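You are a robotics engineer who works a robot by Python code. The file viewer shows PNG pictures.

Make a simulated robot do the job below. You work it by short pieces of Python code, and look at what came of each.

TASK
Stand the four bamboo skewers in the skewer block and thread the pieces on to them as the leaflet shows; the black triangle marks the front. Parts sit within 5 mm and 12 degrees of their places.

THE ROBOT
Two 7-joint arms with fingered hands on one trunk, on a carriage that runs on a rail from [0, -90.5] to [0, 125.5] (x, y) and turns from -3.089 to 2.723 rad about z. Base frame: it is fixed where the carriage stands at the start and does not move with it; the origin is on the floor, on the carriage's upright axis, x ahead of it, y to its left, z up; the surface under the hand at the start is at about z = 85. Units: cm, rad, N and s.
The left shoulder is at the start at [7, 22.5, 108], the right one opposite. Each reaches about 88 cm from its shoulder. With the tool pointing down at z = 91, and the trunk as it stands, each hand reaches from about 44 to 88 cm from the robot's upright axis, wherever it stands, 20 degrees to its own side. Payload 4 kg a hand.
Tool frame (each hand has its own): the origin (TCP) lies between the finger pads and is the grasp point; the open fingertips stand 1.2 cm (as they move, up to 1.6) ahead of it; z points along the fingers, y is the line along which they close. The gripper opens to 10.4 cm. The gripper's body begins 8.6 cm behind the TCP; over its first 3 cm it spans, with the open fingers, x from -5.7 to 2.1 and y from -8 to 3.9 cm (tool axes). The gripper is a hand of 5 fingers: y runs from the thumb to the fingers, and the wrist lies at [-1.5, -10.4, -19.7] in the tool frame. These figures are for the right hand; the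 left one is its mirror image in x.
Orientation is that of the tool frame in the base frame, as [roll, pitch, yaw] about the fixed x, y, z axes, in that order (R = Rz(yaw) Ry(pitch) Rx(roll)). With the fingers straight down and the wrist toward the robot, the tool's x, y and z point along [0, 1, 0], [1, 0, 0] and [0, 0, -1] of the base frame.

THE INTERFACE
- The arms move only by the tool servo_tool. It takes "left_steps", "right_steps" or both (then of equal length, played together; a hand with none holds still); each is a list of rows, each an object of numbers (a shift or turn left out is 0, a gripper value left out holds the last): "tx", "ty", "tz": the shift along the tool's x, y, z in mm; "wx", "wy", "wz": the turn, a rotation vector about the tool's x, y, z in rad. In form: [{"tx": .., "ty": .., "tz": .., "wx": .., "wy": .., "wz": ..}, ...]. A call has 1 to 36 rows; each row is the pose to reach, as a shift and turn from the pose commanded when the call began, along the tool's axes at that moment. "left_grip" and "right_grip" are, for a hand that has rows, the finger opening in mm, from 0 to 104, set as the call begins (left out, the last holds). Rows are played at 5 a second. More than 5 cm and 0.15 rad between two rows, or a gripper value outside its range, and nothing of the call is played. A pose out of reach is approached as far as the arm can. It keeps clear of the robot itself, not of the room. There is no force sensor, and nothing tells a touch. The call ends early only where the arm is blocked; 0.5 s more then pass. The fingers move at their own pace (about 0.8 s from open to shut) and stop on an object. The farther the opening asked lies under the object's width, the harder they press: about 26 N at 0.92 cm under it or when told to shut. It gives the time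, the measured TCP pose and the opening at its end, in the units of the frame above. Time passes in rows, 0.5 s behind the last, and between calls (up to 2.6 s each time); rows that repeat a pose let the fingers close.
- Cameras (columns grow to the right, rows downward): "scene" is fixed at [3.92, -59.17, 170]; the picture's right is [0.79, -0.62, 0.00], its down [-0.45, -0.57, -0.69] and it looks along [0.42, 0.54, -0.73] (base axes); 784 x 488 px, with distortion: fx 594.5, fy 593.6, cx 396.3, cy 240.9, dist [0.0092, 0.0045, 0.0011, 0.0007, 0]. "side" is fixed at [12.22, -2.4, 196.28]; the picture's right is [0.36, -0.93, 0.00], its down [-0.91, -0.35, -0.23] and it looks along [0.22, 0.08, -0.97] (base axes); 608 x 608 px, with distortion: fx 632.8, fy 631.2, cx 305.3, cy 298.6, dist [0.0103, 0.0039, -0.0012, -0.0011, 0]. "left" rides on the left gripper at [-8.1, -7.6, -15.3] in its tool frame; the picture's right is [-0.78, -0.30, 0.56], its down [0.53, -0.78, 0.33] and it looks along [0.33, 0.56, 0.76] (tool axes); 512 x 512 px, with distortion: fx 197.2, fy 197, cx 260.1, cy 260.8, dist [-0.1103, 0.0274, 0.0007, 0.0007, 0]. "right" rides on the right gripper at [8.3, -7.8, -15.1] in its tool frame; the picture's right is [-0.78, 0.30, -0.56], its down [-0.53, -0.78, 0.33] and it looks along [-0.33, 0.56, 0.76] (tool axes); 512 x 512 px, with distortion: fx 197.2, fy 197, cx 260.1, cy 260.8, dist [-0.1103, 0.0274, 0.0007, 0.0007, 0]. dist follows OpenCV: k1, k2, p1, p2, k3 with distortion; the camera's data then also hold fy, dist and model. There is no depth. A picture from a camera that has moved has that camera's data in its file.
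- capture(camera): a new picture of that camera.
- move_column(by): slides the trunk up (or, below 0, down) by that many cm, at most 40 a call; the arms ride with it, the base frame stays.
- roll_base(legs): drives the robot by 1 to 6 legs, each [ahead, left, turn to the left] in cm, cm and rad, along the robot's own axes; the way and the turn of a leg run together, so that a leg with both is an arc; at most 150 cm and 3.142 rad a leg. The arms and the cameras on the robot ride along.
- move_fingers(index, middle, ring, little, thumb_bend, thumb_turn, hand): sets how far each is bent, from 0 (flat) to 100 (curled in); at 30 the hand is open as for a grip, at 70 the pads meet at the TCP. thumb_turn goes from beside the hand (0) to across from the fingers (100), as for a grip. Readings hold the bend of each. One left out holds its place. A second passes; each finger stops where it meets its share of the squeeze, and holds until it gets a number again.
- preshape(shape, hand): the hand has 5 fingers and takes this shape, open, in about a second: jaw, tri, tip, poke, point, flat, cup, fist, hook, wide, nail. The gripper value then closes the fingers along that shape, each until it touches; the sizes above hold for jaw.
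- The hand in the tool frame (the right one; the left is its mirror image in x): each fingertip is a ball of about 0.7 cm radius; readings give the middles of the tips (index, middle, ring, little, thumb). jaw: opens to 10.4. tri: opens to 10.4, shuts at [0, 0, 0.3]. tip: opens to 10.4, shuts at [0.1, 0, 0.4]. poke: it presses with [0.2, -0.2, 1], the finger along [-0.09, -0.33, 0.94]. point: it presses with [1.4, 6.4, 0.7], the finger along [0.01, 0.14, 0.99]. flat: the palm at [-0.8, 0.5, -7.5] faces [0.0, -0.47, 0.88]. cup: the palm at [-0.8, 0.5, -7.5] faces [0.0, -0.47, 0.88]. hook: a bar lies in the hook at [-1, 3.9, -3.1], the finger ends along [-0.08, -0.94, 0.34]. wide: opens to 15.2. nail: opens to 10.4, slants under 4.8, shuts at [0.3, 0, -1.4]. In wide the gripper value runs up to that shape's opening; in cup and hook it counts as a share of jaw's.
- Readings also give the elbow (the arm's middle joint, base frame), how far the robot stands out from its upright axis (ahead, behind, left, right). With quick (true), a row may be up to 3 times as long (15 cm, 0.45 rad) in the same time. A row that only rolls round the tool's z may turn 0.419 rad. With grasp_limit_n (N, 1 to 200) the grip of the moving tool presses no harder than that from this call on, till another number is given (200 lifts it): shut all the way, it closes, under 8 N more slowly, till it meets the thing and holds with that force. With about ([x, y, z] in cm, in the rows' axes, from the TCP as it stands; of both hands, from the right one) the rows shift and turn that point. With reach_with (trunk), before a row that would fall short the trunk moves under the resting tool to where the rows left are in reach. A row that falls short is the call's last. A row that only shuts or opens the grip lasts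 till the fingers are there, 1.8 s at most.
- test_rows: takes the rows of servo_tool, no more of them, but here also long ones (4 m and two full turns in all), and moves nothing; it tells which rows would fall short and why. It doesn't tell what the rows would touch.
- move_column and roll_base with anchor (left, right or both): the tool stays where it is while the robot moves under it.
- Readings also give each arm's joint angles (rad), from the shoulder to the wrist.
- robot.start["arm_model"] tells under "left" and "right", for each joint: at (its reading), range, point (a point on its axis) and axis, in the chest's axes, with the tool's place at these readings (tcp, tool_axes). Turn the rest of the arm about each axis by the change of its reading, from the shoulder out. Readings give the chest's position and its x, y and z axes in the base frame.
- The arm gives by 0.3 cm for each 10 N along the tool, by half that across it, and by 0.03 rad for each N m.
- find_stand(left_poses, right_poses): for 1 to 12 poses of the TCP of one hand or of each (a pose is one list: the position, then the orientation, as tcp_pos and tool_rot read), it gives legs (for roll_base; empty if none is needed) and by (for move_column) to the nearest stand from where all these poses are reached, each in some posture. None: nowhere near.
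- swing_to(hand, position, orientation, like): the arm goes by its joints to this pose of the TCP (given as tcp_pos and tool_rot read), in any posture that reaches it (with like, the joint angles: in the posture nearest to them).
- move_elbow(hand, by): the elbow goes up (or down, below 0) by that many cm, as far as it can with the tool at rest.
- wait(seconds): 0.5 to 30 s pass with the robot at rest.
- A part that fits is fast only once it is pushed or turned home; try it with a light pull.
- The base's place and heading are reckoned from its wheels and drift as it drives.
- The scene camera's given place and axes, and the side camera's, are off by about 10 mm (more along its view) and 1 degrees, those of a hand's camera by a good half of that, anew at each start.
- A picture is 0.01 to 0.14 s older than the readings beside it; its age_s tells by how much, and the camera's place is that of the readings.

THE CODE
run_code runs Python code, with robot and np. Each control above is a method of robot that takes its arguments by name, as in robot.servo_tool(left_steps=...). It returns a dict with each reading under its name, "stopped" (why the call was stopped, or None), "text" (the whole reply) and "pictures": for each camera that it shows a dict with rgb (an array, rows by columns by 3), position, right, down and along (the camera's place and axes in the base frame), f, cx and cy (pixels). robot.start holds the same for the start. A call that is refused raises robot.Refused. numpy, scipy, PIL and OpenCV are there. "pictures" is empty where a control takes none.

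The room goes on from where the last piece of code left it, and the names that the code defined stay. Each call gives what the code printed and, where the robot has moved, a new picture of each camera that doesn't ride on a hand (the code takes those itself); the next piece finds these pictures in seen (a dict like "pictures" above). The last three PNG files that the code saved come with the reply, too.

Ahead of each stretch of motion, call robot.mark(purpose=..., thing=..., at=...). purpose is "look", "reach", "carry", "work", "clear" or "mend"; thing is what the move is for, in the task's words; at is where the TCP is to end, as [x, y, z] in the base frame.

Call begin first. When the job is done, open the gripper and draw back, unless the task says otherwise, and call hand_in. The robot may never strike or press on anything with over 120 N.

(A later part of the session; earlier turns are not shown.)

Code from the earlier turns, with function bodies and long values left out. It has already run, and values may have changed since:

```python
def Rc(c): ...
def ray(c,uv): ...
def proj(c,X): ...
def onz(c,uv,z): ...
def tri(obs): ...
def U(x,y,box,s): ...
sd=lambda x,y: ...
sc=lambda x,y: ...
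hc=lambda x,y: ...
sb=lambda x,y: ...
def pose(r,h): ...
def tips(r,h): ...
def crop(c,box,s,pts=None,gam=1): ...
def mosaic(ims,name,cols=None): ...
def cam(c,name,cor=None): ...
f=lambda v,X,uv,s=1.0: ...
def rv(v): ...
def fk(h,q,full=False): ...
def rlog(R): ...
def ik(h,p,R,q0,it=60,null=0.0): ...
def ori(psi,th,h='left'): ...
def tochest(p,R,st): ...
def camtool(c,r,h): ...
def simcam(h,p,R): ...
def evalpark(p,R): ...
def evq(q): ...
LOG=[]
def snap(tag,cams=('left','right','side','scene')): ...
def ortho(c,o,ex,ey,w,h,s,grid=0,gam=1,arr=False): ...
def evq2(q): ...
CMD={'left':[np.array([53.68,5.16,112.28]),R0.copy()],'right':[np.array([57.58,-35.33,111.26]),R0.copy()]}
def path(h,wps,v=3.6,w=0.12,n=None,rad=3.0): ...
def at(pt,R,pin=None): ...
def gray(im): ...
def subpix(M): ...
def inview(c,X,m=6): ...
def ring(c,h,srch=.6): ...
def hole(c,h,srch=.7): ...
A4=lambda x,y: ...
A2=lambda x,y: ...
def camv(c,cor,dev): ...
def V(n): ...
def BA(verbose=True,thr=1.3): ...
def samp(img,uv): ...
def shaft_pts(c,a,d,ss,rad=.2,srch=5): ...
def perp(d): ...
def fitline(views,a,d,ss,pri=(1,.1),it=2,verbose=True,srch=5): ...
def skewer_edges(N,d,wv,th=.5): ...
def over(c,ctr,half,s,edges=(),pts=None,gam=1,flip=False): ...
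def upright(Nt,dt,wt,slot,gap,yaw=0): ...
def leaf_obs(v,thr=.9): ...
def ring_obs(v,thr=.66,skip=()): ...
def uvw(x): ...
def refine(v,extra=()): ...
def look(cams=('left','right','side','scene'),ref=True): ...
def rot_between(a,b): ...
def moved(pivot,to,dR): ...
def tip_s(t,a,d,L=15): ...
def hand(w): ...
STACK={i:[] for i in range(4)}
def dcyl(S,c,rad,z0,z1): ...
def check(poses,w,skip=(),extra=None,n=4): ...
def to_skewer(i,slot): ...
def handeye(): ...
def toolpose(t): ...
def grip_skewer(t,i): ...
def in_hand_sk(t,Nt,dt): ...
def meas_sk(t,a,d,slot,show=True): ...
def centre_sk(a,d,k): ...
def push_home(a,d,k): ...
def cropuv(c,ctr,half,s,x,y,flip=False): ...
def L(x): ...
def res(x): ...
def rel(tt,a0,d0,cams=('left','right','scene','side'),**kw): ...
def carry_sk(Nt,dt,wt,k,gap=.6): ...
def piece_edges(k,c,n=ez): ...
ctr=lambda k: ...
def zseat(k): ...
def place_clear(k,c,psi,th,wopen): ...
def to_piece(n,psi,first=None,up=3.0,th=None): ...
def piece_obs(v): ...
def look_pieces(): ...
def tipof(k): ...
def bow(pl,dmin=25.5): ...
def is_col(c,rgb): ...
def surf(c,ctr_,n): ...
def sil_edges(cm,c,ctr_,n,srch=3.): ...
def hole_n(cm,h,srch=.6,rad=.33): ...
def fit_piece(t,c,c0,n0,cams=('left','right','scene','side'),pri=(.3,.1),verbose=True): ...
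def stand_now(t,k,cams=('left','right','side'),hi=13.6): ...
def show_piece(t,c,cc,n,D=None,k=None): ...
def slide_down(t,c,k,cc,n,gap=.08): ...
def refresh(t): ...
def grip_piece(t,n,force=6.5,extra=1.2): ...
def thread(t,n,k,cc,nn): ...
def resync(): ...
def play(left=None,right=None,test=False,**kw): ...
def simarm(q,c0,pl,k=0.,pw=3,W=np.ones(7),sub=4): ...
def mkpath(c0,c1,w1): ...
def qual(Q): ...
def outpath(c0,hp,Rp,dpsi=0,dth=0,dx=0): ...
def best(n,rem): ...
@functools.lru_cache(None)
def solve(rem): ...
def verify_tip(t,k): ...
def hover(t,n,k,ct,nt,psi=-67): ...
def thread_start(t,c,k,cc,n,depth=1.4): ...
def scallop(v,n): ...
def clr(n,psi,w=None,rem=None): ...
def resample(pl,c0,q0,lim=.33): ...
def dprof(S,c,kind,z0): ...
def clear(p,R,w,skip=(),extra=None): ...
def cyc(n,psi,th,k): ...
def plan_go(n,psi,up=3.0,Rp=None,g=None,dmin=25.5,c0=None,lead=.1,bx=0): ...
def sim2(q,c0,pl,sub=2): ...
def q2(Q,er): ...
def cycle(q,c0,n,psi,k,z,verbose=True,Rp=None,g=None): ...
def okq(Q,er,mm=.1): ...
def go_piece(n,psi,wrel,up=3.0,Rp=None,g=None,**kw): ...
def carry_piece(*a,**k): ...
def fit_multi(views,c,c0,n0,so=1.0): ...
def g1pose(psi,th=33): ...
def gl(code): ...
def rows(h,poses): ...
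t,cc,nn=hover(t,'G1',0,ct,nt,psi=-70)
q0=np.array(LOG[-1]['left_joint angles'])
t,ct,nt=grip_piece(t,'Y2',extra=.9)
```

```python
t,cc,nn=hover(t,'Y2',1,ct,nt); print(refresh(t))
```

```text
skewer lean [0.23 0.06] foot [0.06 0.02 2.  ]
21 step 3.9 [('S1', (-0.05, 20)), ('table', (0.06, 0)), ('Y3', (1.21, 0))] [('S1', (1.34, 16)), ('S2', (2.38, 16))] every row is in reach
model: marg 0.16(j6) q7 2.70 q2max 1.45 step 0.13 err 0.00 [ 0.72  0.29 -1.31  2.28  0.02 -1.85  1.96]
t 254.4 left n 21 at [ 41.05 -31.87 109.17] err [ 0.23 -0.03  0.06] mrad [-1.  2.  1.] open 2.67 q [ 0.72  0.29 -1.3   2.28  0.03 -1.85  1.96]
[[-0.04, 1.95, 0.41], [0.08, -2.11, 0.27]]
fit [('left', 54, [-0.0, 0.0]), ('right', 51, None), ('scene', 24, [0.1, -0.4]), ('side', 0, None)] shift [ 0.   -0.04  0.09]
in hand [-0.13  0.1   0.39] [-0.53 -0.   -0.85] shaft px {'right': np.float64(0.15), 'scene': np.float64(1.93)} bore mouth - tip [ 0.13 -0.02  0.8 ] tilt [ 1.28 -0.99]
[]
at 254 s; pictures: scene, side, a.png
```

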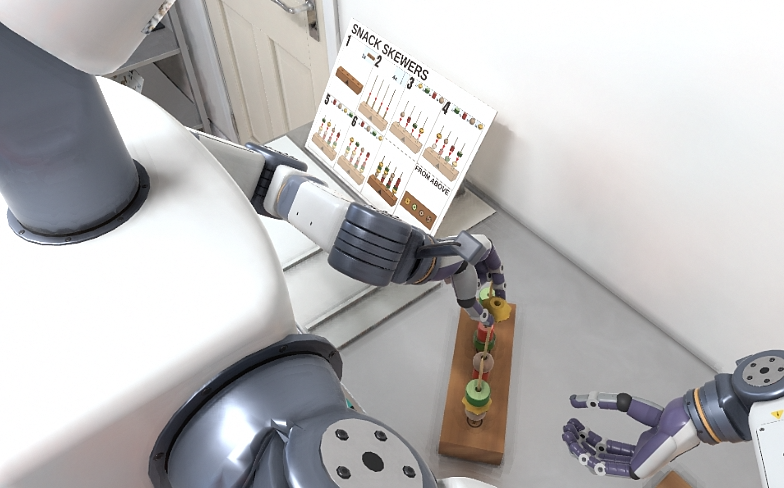

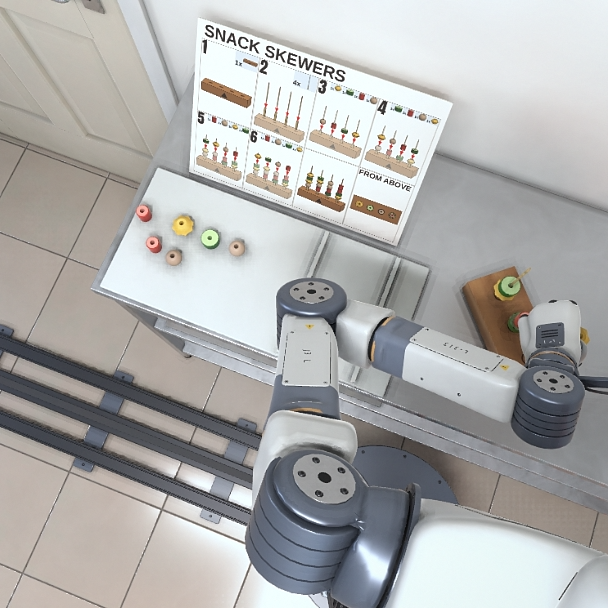

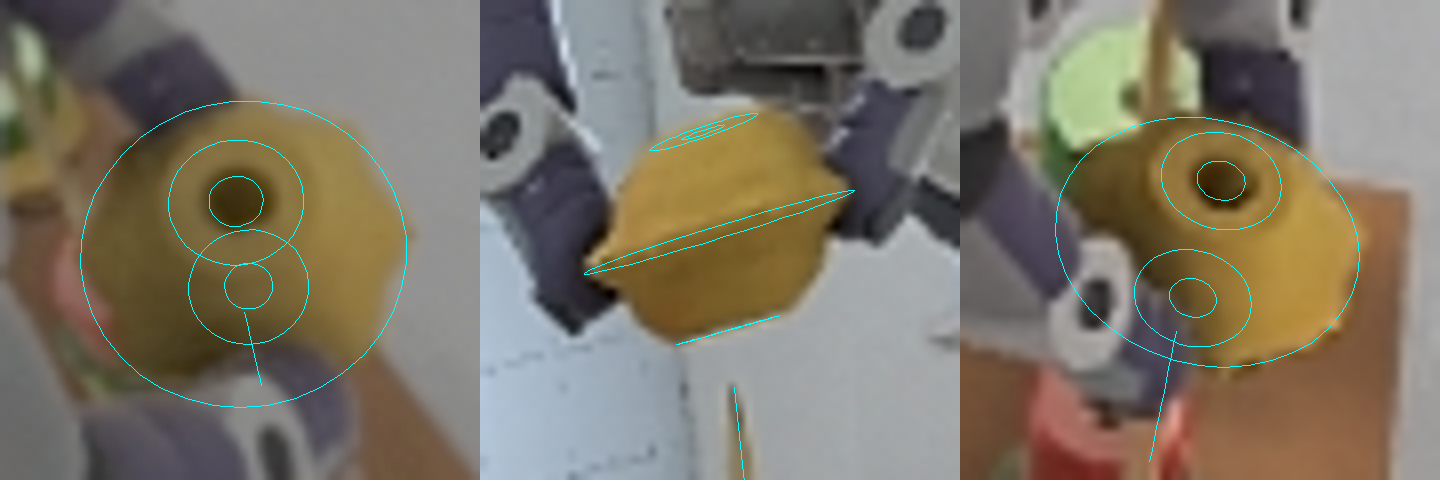

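```python
t=thread(t,'Y2',1,cc,nn); print(STACK, refresh(t))
q0=np.array(LOG[-1]['left_joint angles'])
for psi in (25,30,35,40,45): print(clr('B2',psi)[:2],end=' '); cycle(q0,CMD['left'],'B2',psi,2,98)
```

```text
t 255.9 left n 6 at [ 40.85 -31.77 106.99] err [ 0.1  -0.08  0.09] mrad [-1.  4.  4.] open 2.67 q [ 0.69  0.33 -1.34  2.26 -0.01 -1.76  2.  ]
[[-0.04, 1.95, 0.41], [0.08, -2.11, 0.27]]
fit [('left', 42, [0.0, -0.2]), ('right', 43, None), ('scene', 20, [0.1, -0.2]), ('side', 0, [-0.3, 0.5])] shift [0.03 0.02 0.  ]
moved in hand [ 0.    0.03 -0.  ] turned 1.2 mouth under tip 1.49 centre off shaft [-0.08 -0.09] shaft px {'right': np.float64(0.01), 'scene': np.float64(1.85)} tilt [ 1.22 -0.83]
[('S2', (0.93, 3)), ('S0', (1.23, 7))] every row is in reach
t 257.8 left n 8 at [ 40.9  -31.72  99.03] err [ 0.05 -0.06  0.13] mrad [-1. -3.  1.] open 2.67 q [ 0.57  0.4  -1.42  2.12 -0.15 -1.52  2.08]
[[-0.04, 1.95, 0.41], [0.08, -2.11, 0.27]]
fit [('left', 29, None), ('right', 40, None), ('scene', 21, [0.1, -0.3]), ('side', 0, None)] shift [-0.01 -0.02 -0.08]
moved in hand [ 0.03 -0.02  0.07] bottom over seat 0.23 centre off shaft [0.07 0.09] tilt [-3.5  -0.36]
{0: ['B1', 'Y1', 'G1'], 1: ['R4', 'B4', 'Y2'], 2: ['G2', 'R3'], 3: ['Y4', 'G4']} []
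[('R2', 0.82), ('G3', 2.52)] B2 25 go: marg 0.42(j4) q7 3.00 q2max 1.40 step 0.31 err 0.00 [-0.27  1.13 -0.42  1.71  0.09 -1.32  2.94] | back: marg 0.30(j6) q7 2.96 q2max 1.28 step 0.11 err 0.00 [ 0.39  0.45 -1.13  2.08 -0.15 -1.34  1.85]
[('R2', 1.06), ('G3', 2.36)] B2 30 go: marg 0.42(j4) q7 3.00 q2max 1.36 step 0.27 err 0.00 [-0.21  1.1  -0.45  1.69  0.12 -1.39  2.96] | back: marg 0.30(j6) q7 2.98 q2max 1.25 step 0.11 err 0.00 [ 0.41  0.46 -1.15  2.08 -0.14 -1.35  1.87]
[('R2', 1.3), ('G3', 2.22)] B2 35 go: marg 0.42(j4) q7 3.00 q2max 1.33 step 0.28 err 0.00 [-0.16  1.07 -0.46  1.67  0.15 -1.46  2.98] | back: marg 0.28(j6) q7 2.99 q2max 1.21 step 0.11 err 0.00 [ 0.43  0.47 -1.17  2.08 -0.14 -1.35  1.89]
[('R2', 1.54), ('G3', 2.07)] B2 40 go: marg 0.42(j4) q7 3.00 q2max 1.29 step 0.24 err 0.00 [-0.11  1.04 -0.47  1.64  0.17 -1.53  3.  ] | back: marg 0.26(j6) q7 3.00 q2max 1.17 step 0.11 err 0.00 [ 0.45  0.48 -1.19  2.08 -0.13 -1.35  1.9 ]
[('R2', 1.79), ('G3', 1.94)] B2 45 go: marg 0.36(j6) q7 3.00 q2max 1.25 step 0.21 err 0.00 [-0.08  0.99 -0.44  1.61  0.18 -1.6   3.  ] | back: marg 0.22(j6) q7 3.00 q2max 1.12 step 0.11 err 0.00 [ 0.45  0.48 -1.2   2.08 -0.13 -1.35  1.91]
at 258 s; pictures: scene, side, a.png
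```

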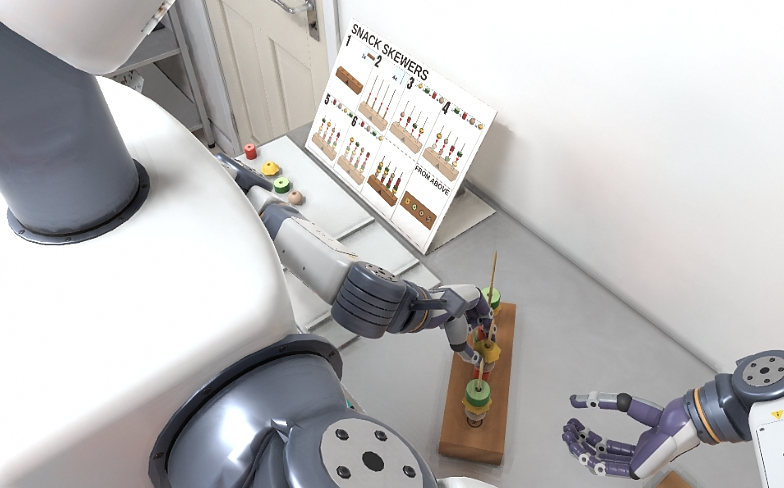

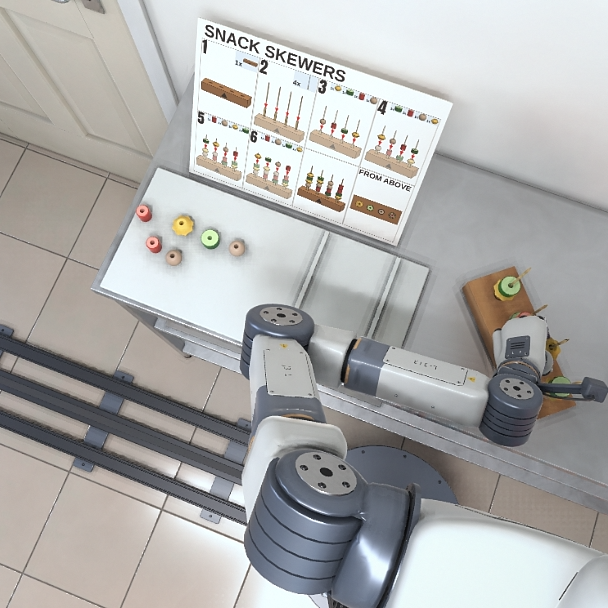

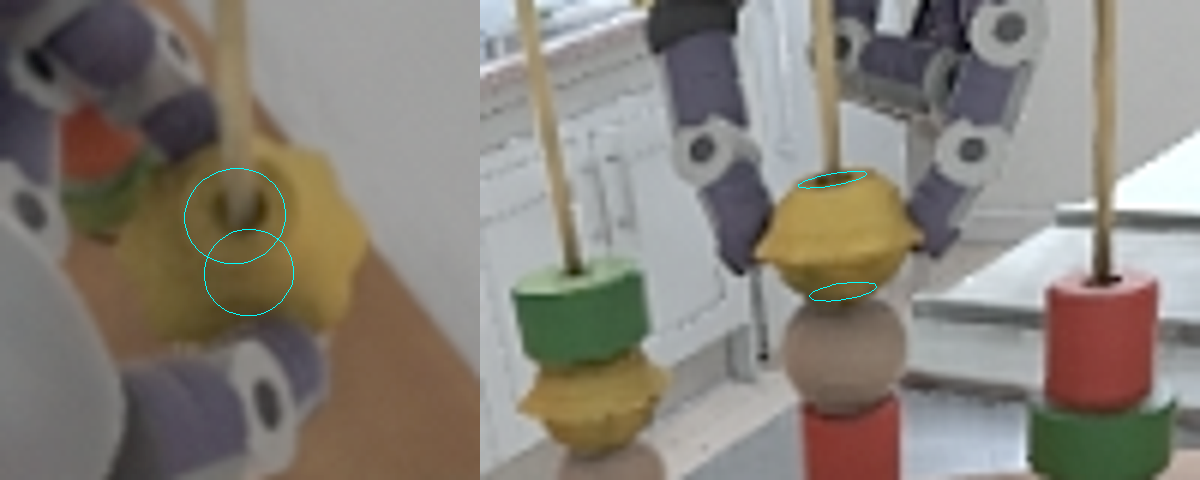

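```python
t=go_piece('B2',33,4.2); print(refresh(t))
t,ct,nt=grip_piece(t,'B2'); print(ct,nt)
```

```text
22 [('S1', (0.13, 0)), ('S2', (0.8, 1)), ('S0', (1.01, 0))] [('R2', (1.7, 17)), ('B2', (1.82, 17)), ('G3', (3.17, 17))] every row is in reach marg 0.42(j4) q7 3.00 q2max 1.34 step 0.28 err 0.00 [-0.22  1.16 -0.42  1.77  0.2  -1.48  2.98]
t 263.4 left n 22 at [36.32 32.54 90.39] err [ 0.07 -0.02 -0.18] mrad [-4. -1. -3.] open 4.22 q [-0.27  1.08 -0.3   1.77  0.14 -1.49  2.9 ]
['B2', 'G3']
delta [-0.38  0.08 -2.84]
[('table', (0.67, 2)), ('R2', (1.43, 1)), ('G3', (2.64, 2))]
t 264.4 left n 3 at [35.94 32.6  87.6 ] err [ 0.07 -0.04 -0.13] mrad [-4. -1. -3.] open 4.22 q [-0.29  0.94 -0.22  1.69  0.02 -1.44  2.81]
t 266.2 left n 1 at [35.91 32.6  87.6 ] err [ 0.04 -0.04 -0.13] mrad [-1. -2. -3.] open 2.17 q [-0.29  0.94 -0.22  1.69  0.02 -1.44  2.81]
[[-0.02, 1.74, 0.44], [0.03, -1.9, 0.19]] dist 3.65
fit [('left', 31, [0.0, 0.0]), ('side', 0, [-0.1, -0.1]), ('scene', 0, None)] shift [ 0.06 -0.02  0.12]
on mat: moved [ 0.05 -0.01  0.12] tilt [-1.33 -0.22]
[-0.05  0.08  0.48] [-0.53  0.01 -0.85]
at 266 s; pictures: scene, side, b.png
```

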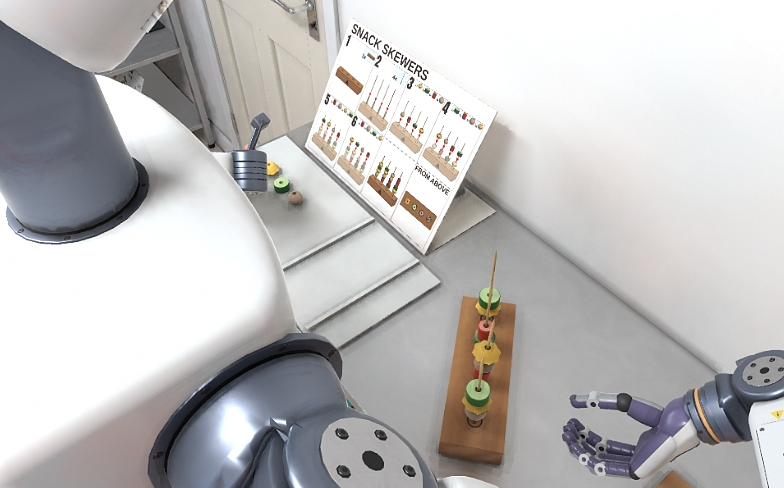

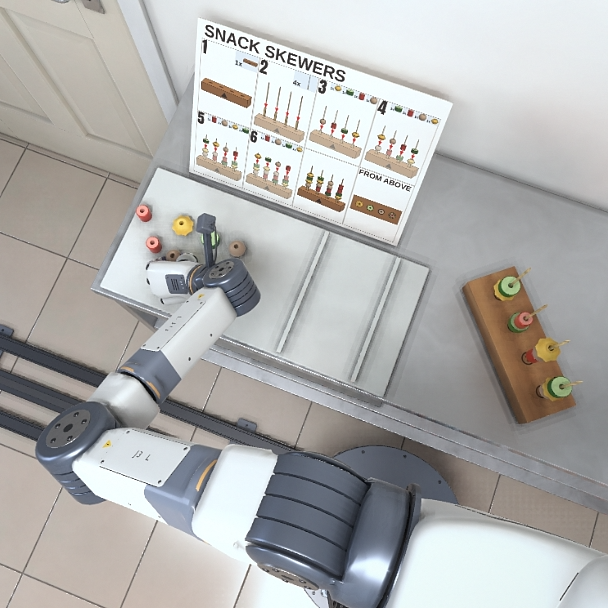

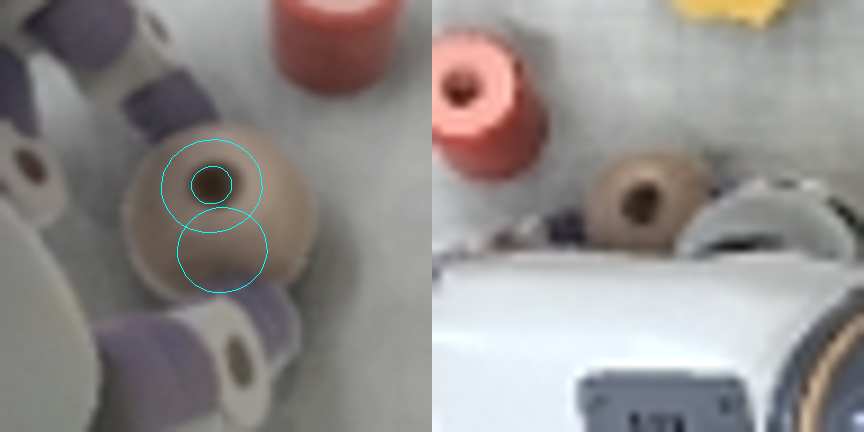

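```python
t,cc,nn=hover(t,'B2',2,ct,nt); print(refresh(t))
```

```text
skewer lean [-1.39 -0.02] foot [-0.07 -0.04  2.  ]
22 step 3.8 [('S2', (0.45, 21)), ('table', (0.61, 0)), ('R2', (1.53, 0))] [('S2', (1.89, 17)), ('S3', (3.12, 17))] every row is in reach
model: marg 0.26(j6) q7 2.81 q2max 1.07 step 0.10 err 0.00 [ 0.51  0.36 -1.    2.28  0.   -1.69  1.69]
t 271.1 left n 22 at [ 45.24 -27.52 109.17] err [0.2  0.06 0.04] mrad [ 2. -3. -1.] open 2.08 q [ 0.45  0.32 -0.94  2.28 -0.04 -1.68  1.61]
[[-0.02, 1.74, 0.44], [0.05, -1.85, 0.32]]
fit [('left', 32, [0.3, -0.3]), ('right', 37, None), ('scene', 22, [0.1, 0.0]), ('side', 0, None)] shift [ 0.05  0.02 -0.03]
in hand [-0.03  0.13  0.5 ] [-0.56 -0.02 -0.83] shaft px {'right': np.float64(0.01), 'scene': np.float64(-0.33)} bore mouth - tip [-0.03  0.05  0.74] tilt [ 2.02 -2.16]
[]
at 271 s; pictures: scene, side, a.png
```

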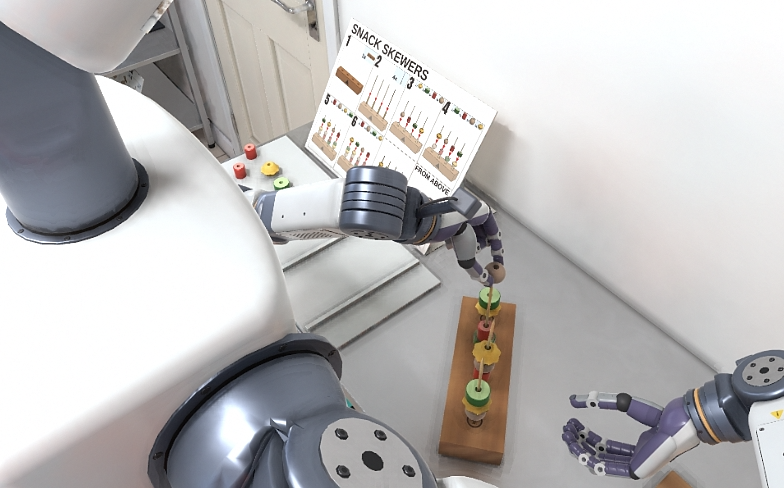

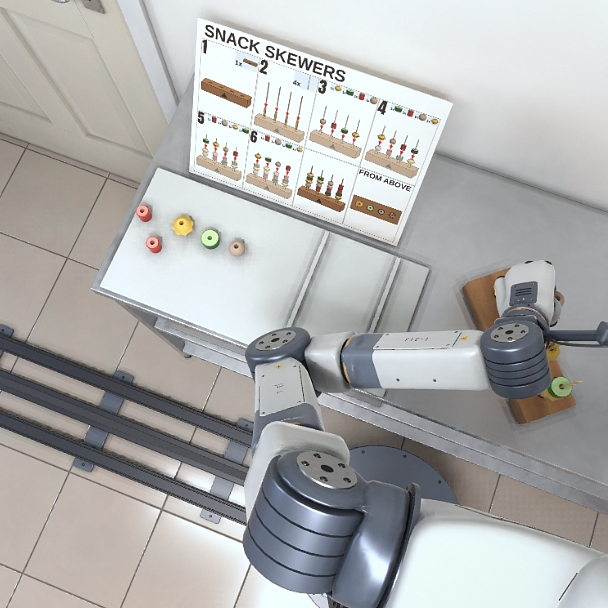

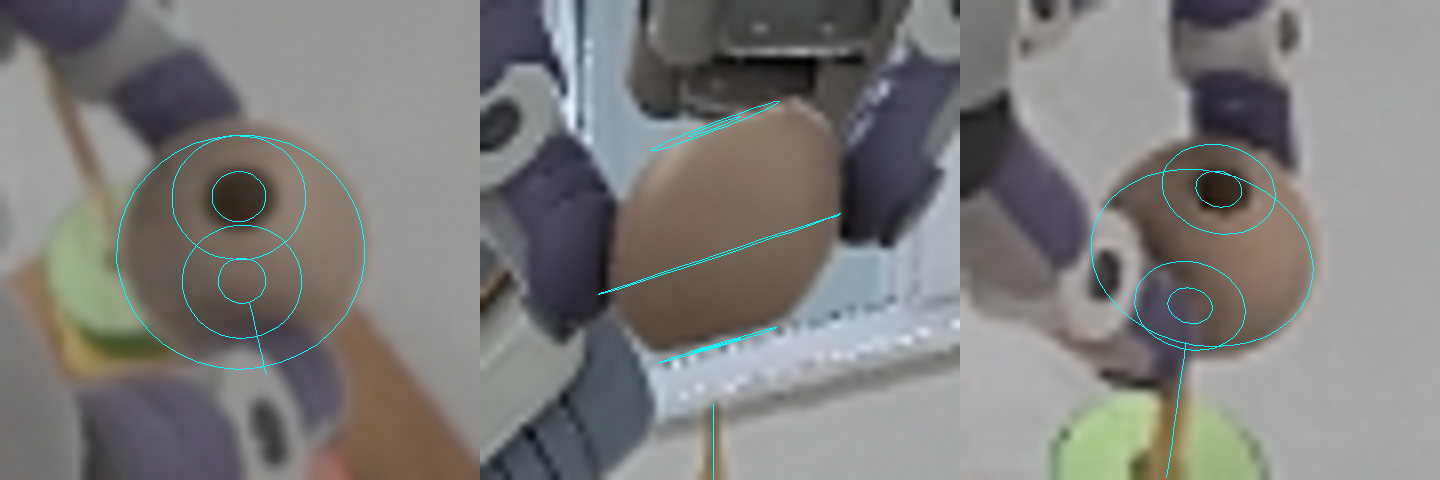

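```python
t=thread(t,'B2',2,cc,nn); print(STACK, refresh(t))
q0=np.array(LOG[-1]['left_joint angles'])
for psi in (-10,0,10,20,30,40): print(clr('R2',psi,3.7)[:2],end=' '); cycle(q0,CMD['left'],'R2',psi,3,97.8)
```

```text
t 272.8 left n 6 at [ 45.01 -27.6  107.  ] err [-0.02 -0.05  0.03] mrad [3. 1. 2.] open 2.08 q [ 0.38  0.37 -0.94  2.25 -0.05 -1.53  1.67]
[[-0.02, 1.74, 0.44], [0.05, -1.85, 0.32]]
fit [('left', 44, [0.0, -0.2]), ('right', 39, None), ('scene', 22, [0.1, -0.1]), ('side', 0, [-0.1, 0.4])] shift [-0.   -0.01  0.04]
moved in hand [-0.03 -0.   -0.03] turned 1.9 mouth under tip 1.53 centre off shaft [0.07 0.02] shaft px {'right': np.float64(-0.2), 'scene': np.float64(0.32)} tilt [-2.93 -0.79]
[('S1', (1.1, 6)), ('S3', (1.25, 7))] every row is in reach
t 274.6 left n 8 at [ 45.19 -27.8   98.13] err [ 0.07 -0.12 -0.09] mrad [-2. -1. -2.] open 2.12 q [ 0.27  0.4  -0.98  2.08 -0.14 -1.3   1.72]
[[-0.06, 1.59, 0.33], [-0.07, -1.86, 0.33]]
fit [('left', 34, None), ('right', 32, None), ('scene', 27, None), ('side', 0, None)] shift [-0.01 -0.13  0.01]
moved in hand [-0.09 -0.06  0.06] bottom over seat 0.14 centre off shaft [ 0.14 -0.12] tilt [-3.69  9.73]
{0: ['B1', 'Y1', 'G1'], 1: ['R4', 'B4', 'Y2'], 2: ['G2', 'R3', 'B2'], 3: ['Y4', 'G4']} []
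[('R1', 2.93), ('Y3', 3.18)] R2 -10 go: marg 0.00(j3) q7 3.00 q2max 1.70 step 1.23 err 4.91 [ 1.55  1.57 -2.57  1.65 -0.02 -0.6   3.  ] | back: marg 0.00(j3) q7 3.00 q2max 1.69 step 0.11 err 4.27 [ 1.43  0.48 -2.21  2.01  0.15 -1.15  2.79]
[('Y3', 2.7), ('R1', 3.33)] R2 0 go: marg 0.00(j3) q7 3.00 q2max 1.67 step 1.05 err 5.29 [ 1.57  1.54 -2.57  1.67  0.15 -0.73  3.  ] | back: marg 0.00(j3) q7 3.00 q2max 1.63 step 0.10 err 4.68 [ 1.45  0.46 -2.25  2.01  0.15 -1.15  2.82]
[('Y3', 2.22), ('R1', 3.75)] R2 10 go: marg 0.10(j1) q7 3.00 q2max 1.52 step 0.31 err 0.00 [-0.47  1.2  -0.26  1.62  0.03 -0.96  2.81] | back: marg 0.40(j4) q7 2.95 q2max 1.47 step 0.13 err 0.00 [ 0.37  0.5  -0.97  2.01 -0.04 -1.22  1.72]
[('Y3', 1.78), ('R1', 4.19)] R2 20 go: marg 0.47(j1) q7 2.92 q2max 1.40 step 0.11 err 0.00 [-0.37  1.13 -0.27  1.62  0.08 -1.13  2.8 ] | back: marg 0.40(j4) q7 2.86 q2max 1.33 step 0.11 err 0.00 [ 0.38  0.5  -0.98  2.01 -0.04 -1.22  1.73]
[('Y3', 1.39), ('R1', 4.63)] R2 30 go: marg 0.50(j4) q7 2.79 q2max 1.22 step 0.11 err 0.00 [-0.28  1.02 -0.23  1.59  0.09 -1.3   2.77] | back: marg 0.40(j4) q7 2.78 q2max 1.18 step 0.11 err 0.00 [ 0.38  0.51 -0.98  2.01 -0.04 -1.22  1.73]
[('Y3', 1.07), ('G3', 4.46)] R2 40 go: marg 0.49(j6) q7 2.76 q2max 1.08 step 0.10 err 0.00 [-0.18  0.91 -0.18  1.54  0.06 -1.46  2.76] | back: marg 0.40(j4) q7 2.76 q2max 1.06 step 0.12 err 0.00 [ 0.38  0.5  -0.98  2.01 -0.04 -1.22  1.73]
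at 275 s; pictures: scene, side, a.png
```

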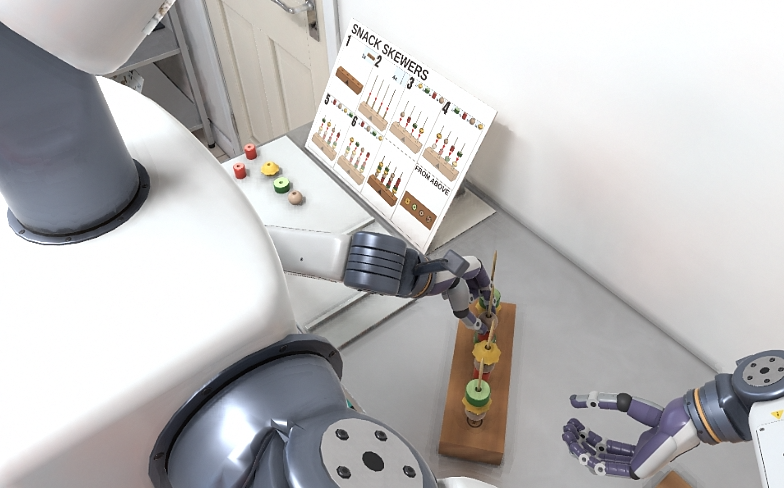

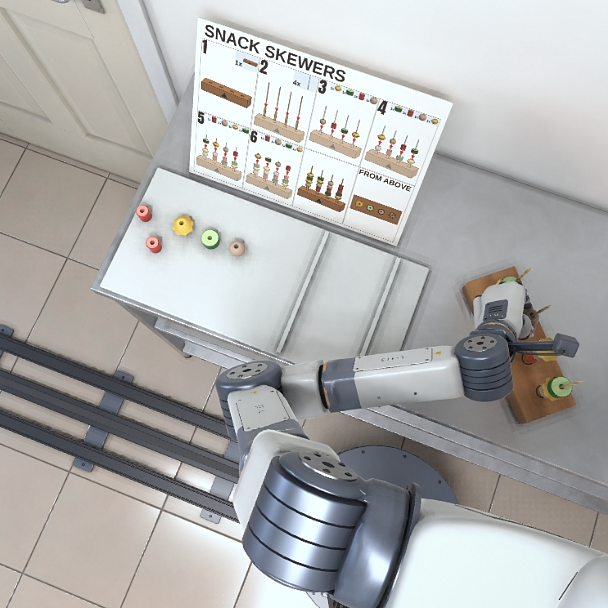

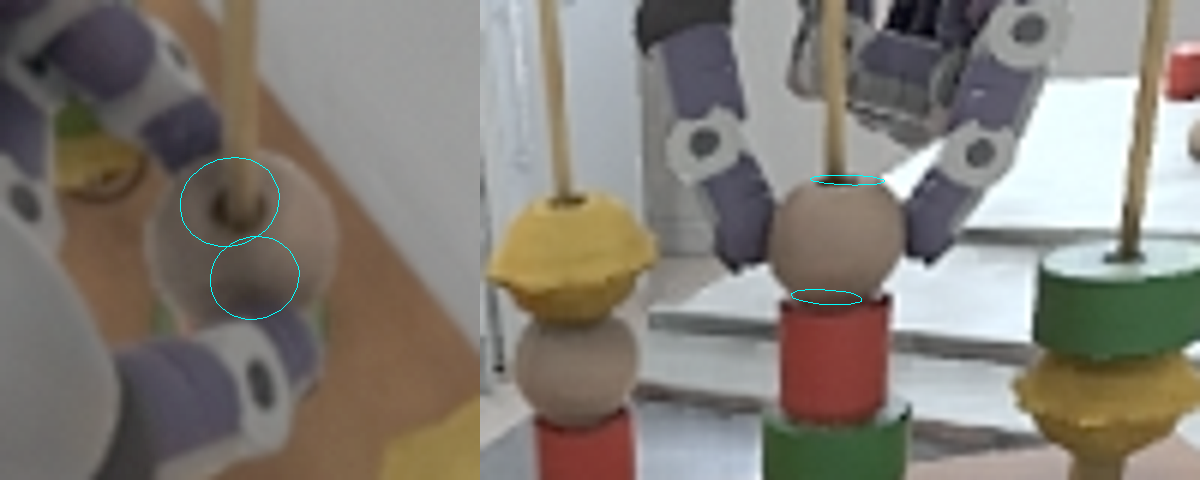

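```python
t=go_piece('R2',28,3.7); print(refresh(t))
t,ct,nt=grip_piece(t,'R2',extra=1.4); print(ct,nt)
```

```text
22 [('S2', (0.3, 0)), ('S1', (0.86, 0)), ('S3', (1.09, 0))] [('R2', (1.52, 17)), ('Y3', (3.0, 17)), ('table', (3.85, 17))] every row is in reach marg 0.50(j4) q7 2.80 q2max 1.25 step 0.11 err 0.00 [-0.36  1.11 -0.18  1.68  0.15 -1.31  2.78]
t 280.2 left n 22 at [37.15 36.86 90.71] err [-0.02 -0.   -0.19] mrad [-6.  3.  2.] open 3.66 q [-0.38  0.98 -0.03  1.68  0.07 -1.33  2.64]
['R2', 'Y3']
delta [-0.23  0.02 -2.91]
[('table', (0.94, 2)), ('Y3', (1.7, 2)), ('R1', (4.74, 1))]
t 281.1 left n 3 at [37.03 36.83 87.94] err [ 0.09 -0.06 -0.05] mrad [-8.  3.  2.] open 3.66 q [-0.34  0.93 -0.08  1.6   0.02 -1.28  2.64]
t 282.7 left n 1 at [37.   36.85 87.97] err [ 0.06 -0.04 -0.02] mrad [-6.  3.  2.] open 1.74 q [-0.34  0.93 -0.08  1.6   0.02 -1.28  2.64]
[[-0.04, 1.51, 0.43], [-0.08, -1.88, 0.15]] dist 3.40
fit [('left', 28, [0.2, 0.0]), ('side', 0, [-0.2, 0.1]), ('scene', 4, None)] shift [0.07 0.14 0.04]
on mat: moved [0.11 0.06 0.04] tilt [ 0.75 -6.67]
[0.12 0.15 0.63] [-0.5  -0.11 -0.86]
at 283 s; pictures: scene, side, b.png
```

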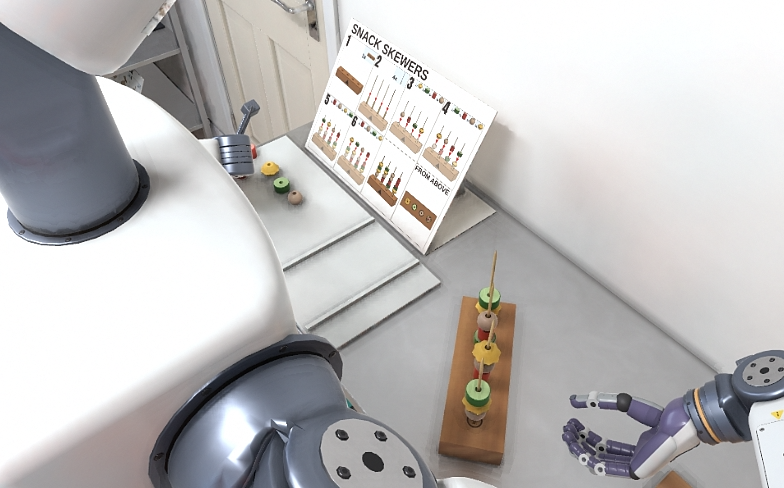

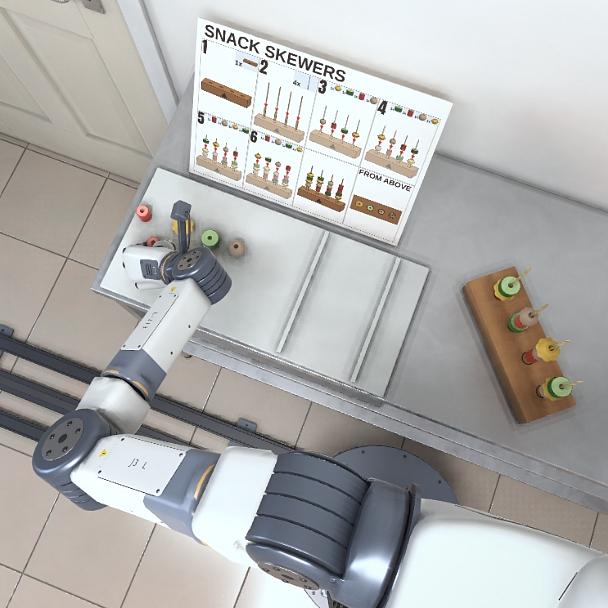

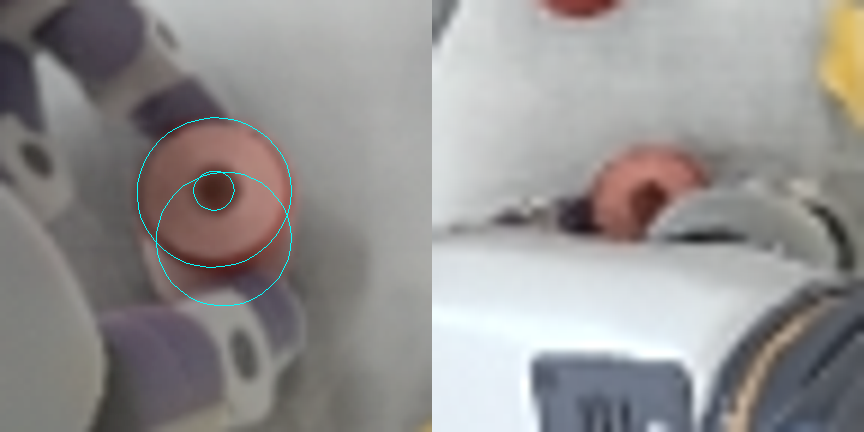

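```python
nt=nt+np.array([-.54,0,-.84]); nt/=np.linalg.norm(nt)
t,cc,nn=hover(t,'R2',3,ct*[.3,.6,.85],nt); print(refresh(t))
```

```text
skewer lean [-1.63  0.08] foot [-0.05 -0.03  2.  ]
22 step 3.8 [('S3', (0.65, 21)), ('table', (0.9, 0)), ('Y3', (2.38, 0))] [('S3', (2.13, 17)), ('Y3', (4.48, 0))] every row is in reach
model: marg 0.37(j6) q7 2.65 q2max 1.08 step 0.10 err 0.00 [ 0.55  0.44 -0.84  2.19  0.22 -1.59  1.62]
t 287.6 left n 22 at [ 49.71 -23.7  109.44] err [0.03 0.02 0.11] mrad [ 1.  1. -4.] open 1.89 q [ 0.55  0.44 -0.84  2.19  0.22 -1.59  1.61]
[[-0.08, 1.46, 0.34], [-0.08, -1.9, 0.22]]
fit [('left', 32, [0.4, -1.0]), ('right', 64, None), ('scene', 25, [0.8, -0.2]), ('side', 0, None)] shift [-0.04  0.04 -0.  ]
in hand [0.08 0.07 0.52] [-0.53  0.   -0.85] shaft px {'right': np.float64(0.05), 'scene': np.float64(-0.23)} bore mouth - tip [-0.05 -0.2   0.78] tilt [1.78 3.03]
[]
at 288 s; pictures: scene, side, a.png
```

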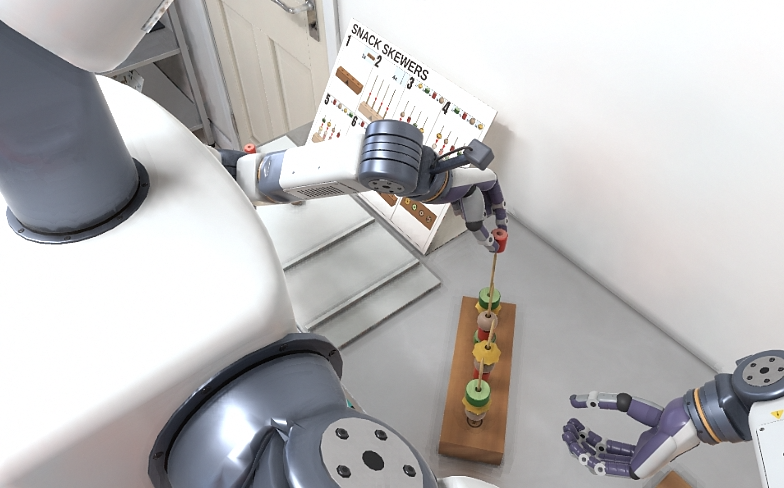

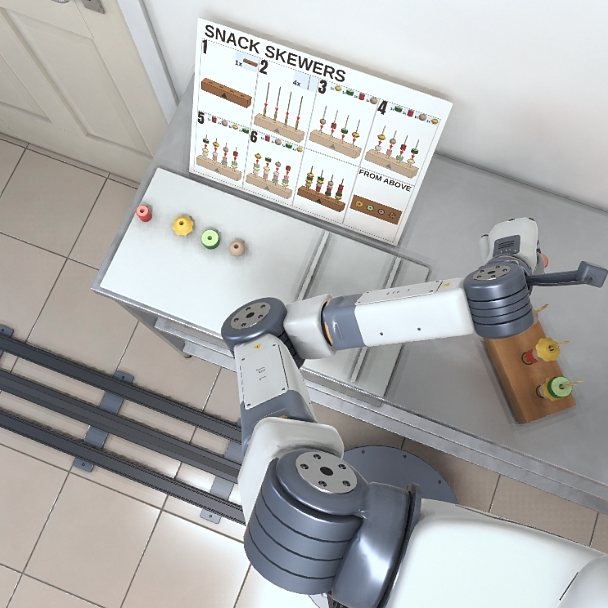

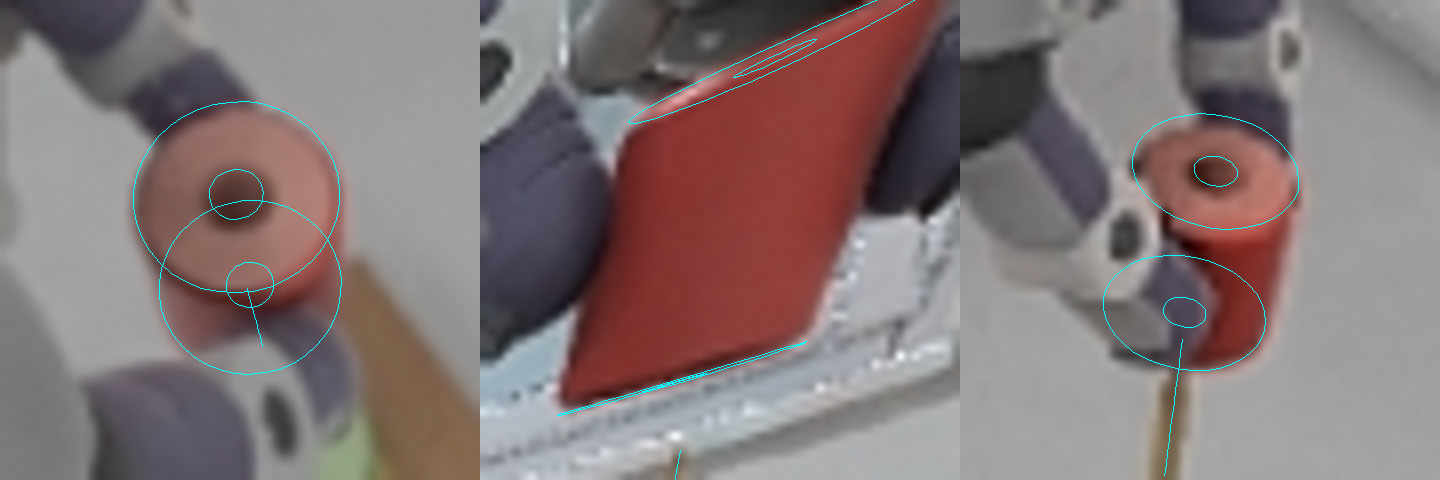

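```python
t=thread(t,'R2',3,cc,nn); print(STACK, refresh(t))
q0=np.array(LOG[-1]['left_joint angles'])
for psi in (-40,-31,14,35,45): print(clr('Y3',psi,4.6)[:2],end=' '); cycle(q0,CMD['left'],'Y3',psi,0,100.3)
```

```text
t 289.3 left n 6 at [ 49.86 -23.6  107.22] err [0.11 0.04 0.08] mrad [-1.  3. -3.] open 1.89 q [ 0.48  0.48 -0.88  2.19  0.1  -1.45  1.64]
[[-0.08, 1.46, 0.34], [-0.08, -1.9, 0.22]]
fit [('left', 35, [0.2, -0.8]), ('right', 55, None), ('scene', 27, [0.1, -0.1]), ('side', 0, [-0.6, 0.3])] shift [ 0.01 -0.   -0.03]
moved in hand [0.01 0.01 0.02] turned 0.5 mouth under tip 1.50 centre off shaft [-0.02  0.05] shaft px {'right': np.float64(-0.08), 'scene': np.float64(-0.18)} tilt [-2.23  0.15]
[('S2', (1.9, 7)), ('S1', (7.06, 7))] every row is in reach
t 291.1 left n 8 at [ 49.96 -23.85  98.26] err [0.09 0.04 0.11] mrad [-4.  3. -5.] open 1.89 q [ 0.36  0.48 -0.94  2.01 -0.04 -1.21  1.69]
[[-0.05, 1.53, 0.41], [0.0, -1.86, 0.34]]
fit [('left', 33, None), ('right', 38, None), ('scene', 21, None), ('side', 0, None)] shift [-0.08  0.05 -0.05]
moved in hand [ 0.09 -0.05 -0.  ] bottom over seat 0.08 centre off shaft [-0.07  0.01] tilt [-2.33 -1.21]
{0: ['B1', 'Y1', 'G1'], 1: ['R4', 'B4', 'Y2'], 2: ['G2', 'R3', 'B2'], 3: ['Y4', 'G4', 'R2']} []
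[('R1', 1.02), ('G3', 1.2)] Y3 -40 go: marg 0.00(j1) q7 3.00 q2max 1.58 step 0.56 err 0.80 [-0.4   1.25 -0.32  1.34 -0.64 -0.06  2.9 ] | back: marg 0.00(j1) q7 3.00 q2max 2.57 step 0.31 err 22.26 [-1.15  2.57  0.67  2.5   0.28 -0.93  3.  ]
[('G3', 0.76), ('R1', 1.23)] Y3 -31 go: marg 0.00(j3) q7 3.00 q2max 1.61 step 2.81 err 7.88 [-0.29  1.33 -0.55  1.43 -0.47 -0.29  2.95] | back: marg 0.00(j1) q7 3.00 q2max 2.57 step 0.42 err 22.26 [-1.15  2.57  0.67  2.5   0.28 -0.93  3.  ]
[('G3', 0.04), ('R1', 2.33)] Y3 14 go: marg 0.62(j4) q7 2.64 q2max 1.21 step 0.10 err 0.00 [-0.19  1.02 -0.32  1.58  0.02 -1.14  2.63] | back: marg 0.09(j6) q7 2.66 q2max 1.18 step 0.11 err 0.00 [ 0.32  0.23 -1.32  2.15 -0.39 -1.62  1.89]
[('G3', 0.68), ('R1', 3.34)] Y3 35 go: marg 0.48(j6) q7 2.67 q2max 0.99 step 0.09 err 0.00 [-0.03  0.82 -0.26  1.49 -0.02 -1.46  2.67] | back: marg 0.06(j6) q7 2.66 q2max 0.94 step 0.13 err 0.00 [ 0.33  0.24 -1.34  2.15 -0.38 -1.63  1.9 ]
[('G3', 1.09), ('R1', 3.8)] Y3 45 go: marg 0.35(j6) q7 2.69 q2max 0.91 step 0.09 err 0.00 [ 0.06  0.73 -0.22  1.41 -0.07 -1.59  2.69] | back: marg 0.05(j6) q7 2.69 q2max 0.84 step 0.14 err 0.00 [ 0.34  0.24 -1.34  2.15 -0.38 -1.63  1.91]
at 291 s; pictures: scene, side, a.png
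```

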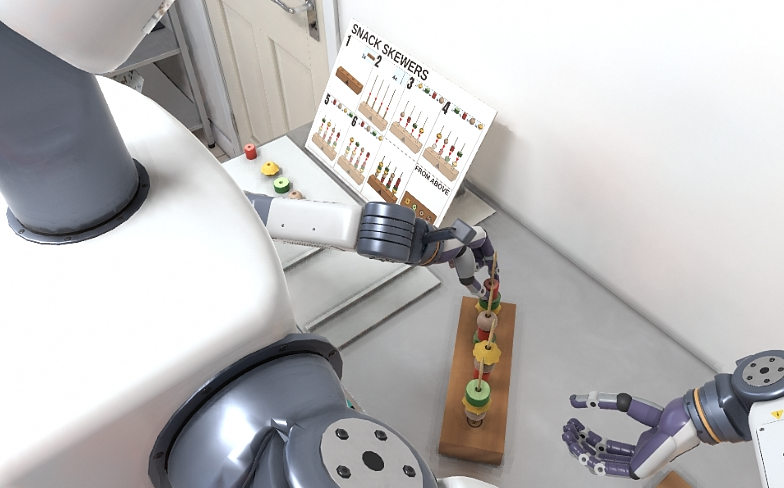

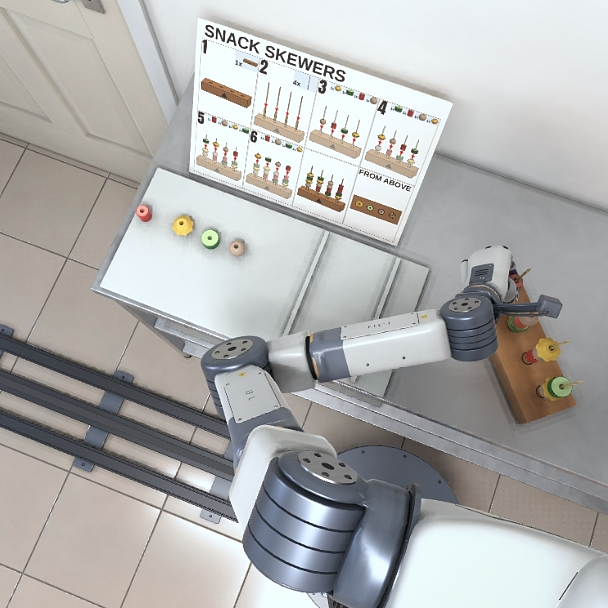

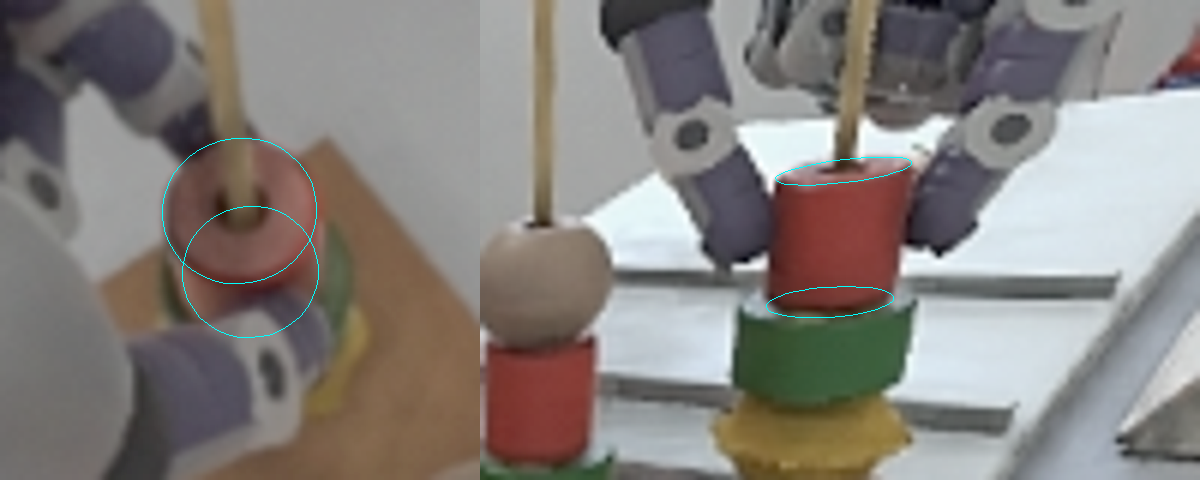

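```python
t=go_piece('Y3',48,4.0); print(refresh(t))
t,ct,nt=grip_piece(t,'Y3',extra=1.0); print(ct,nt)
```

```text
23 [('S3', (0.87, 0)), ('S2', (1.19, 0)), ('S1', (6.55, 0))] [('Y3', (1.73, 18)), ('G3', (3.12, 18)), ('table', (3.55, 18))] every row is in reach marg 0.31(j6) q7 2.67 q2max 0.89 step 0.10 err 0.00 [ 0.07  0.74 -0.18  1.47 -0.05 -1.69  2.67]
t 297.0 left n 23 at [42.75 33.56 90.56] err [ 0.11  0.07 -0.04] mrad [-4.  6. -3.] open 4.02 q [ 0.08  0.74 -0.18  1.46 -0.05 -1.69  2.67]
['B3', 'G3', 'Y3']
delta [-0.48  0.01 -3.02]
[('table', (0.53, 2)), ('G3', (0.98, 2)), ('R1', (4.05, 1))]
t 298.0 left n 3 at [42.29 33.52 87.68] err [0.12 0.02 0.1 ] mrad [-4.  4. -3.] open 4.61 q [ 0.07  0.72 -0.21  1.39 -0.07 -1.62  2.7 ]
t 299.3 left n 1 at [42.28 33.55 87.71] err [0.11 0.05 0.13] mrad [-2.  5. -5.] open 2.59 q [ 0.07  0.72 -0.21  1.4  -0.07 -1.62  2.7 ]
[[-0.07, 1.68, 0.41], [0.03, -2.25, 0.27]] dist 3.93
fit [('left', 58, [0.1, -0.0]), ('side', 0, [0.1, 0.4]), ('scene', 0, None)] shift [-0.03  0.04  0.16]
on mat: moved [ 0.11 -0.08  0.16] tilt [-1.57 -0.42]
[-0.09 -0.07  0.39] [-0.52  0.02 -0.85]
at 299 s; pictures: scene, side, b.png
```

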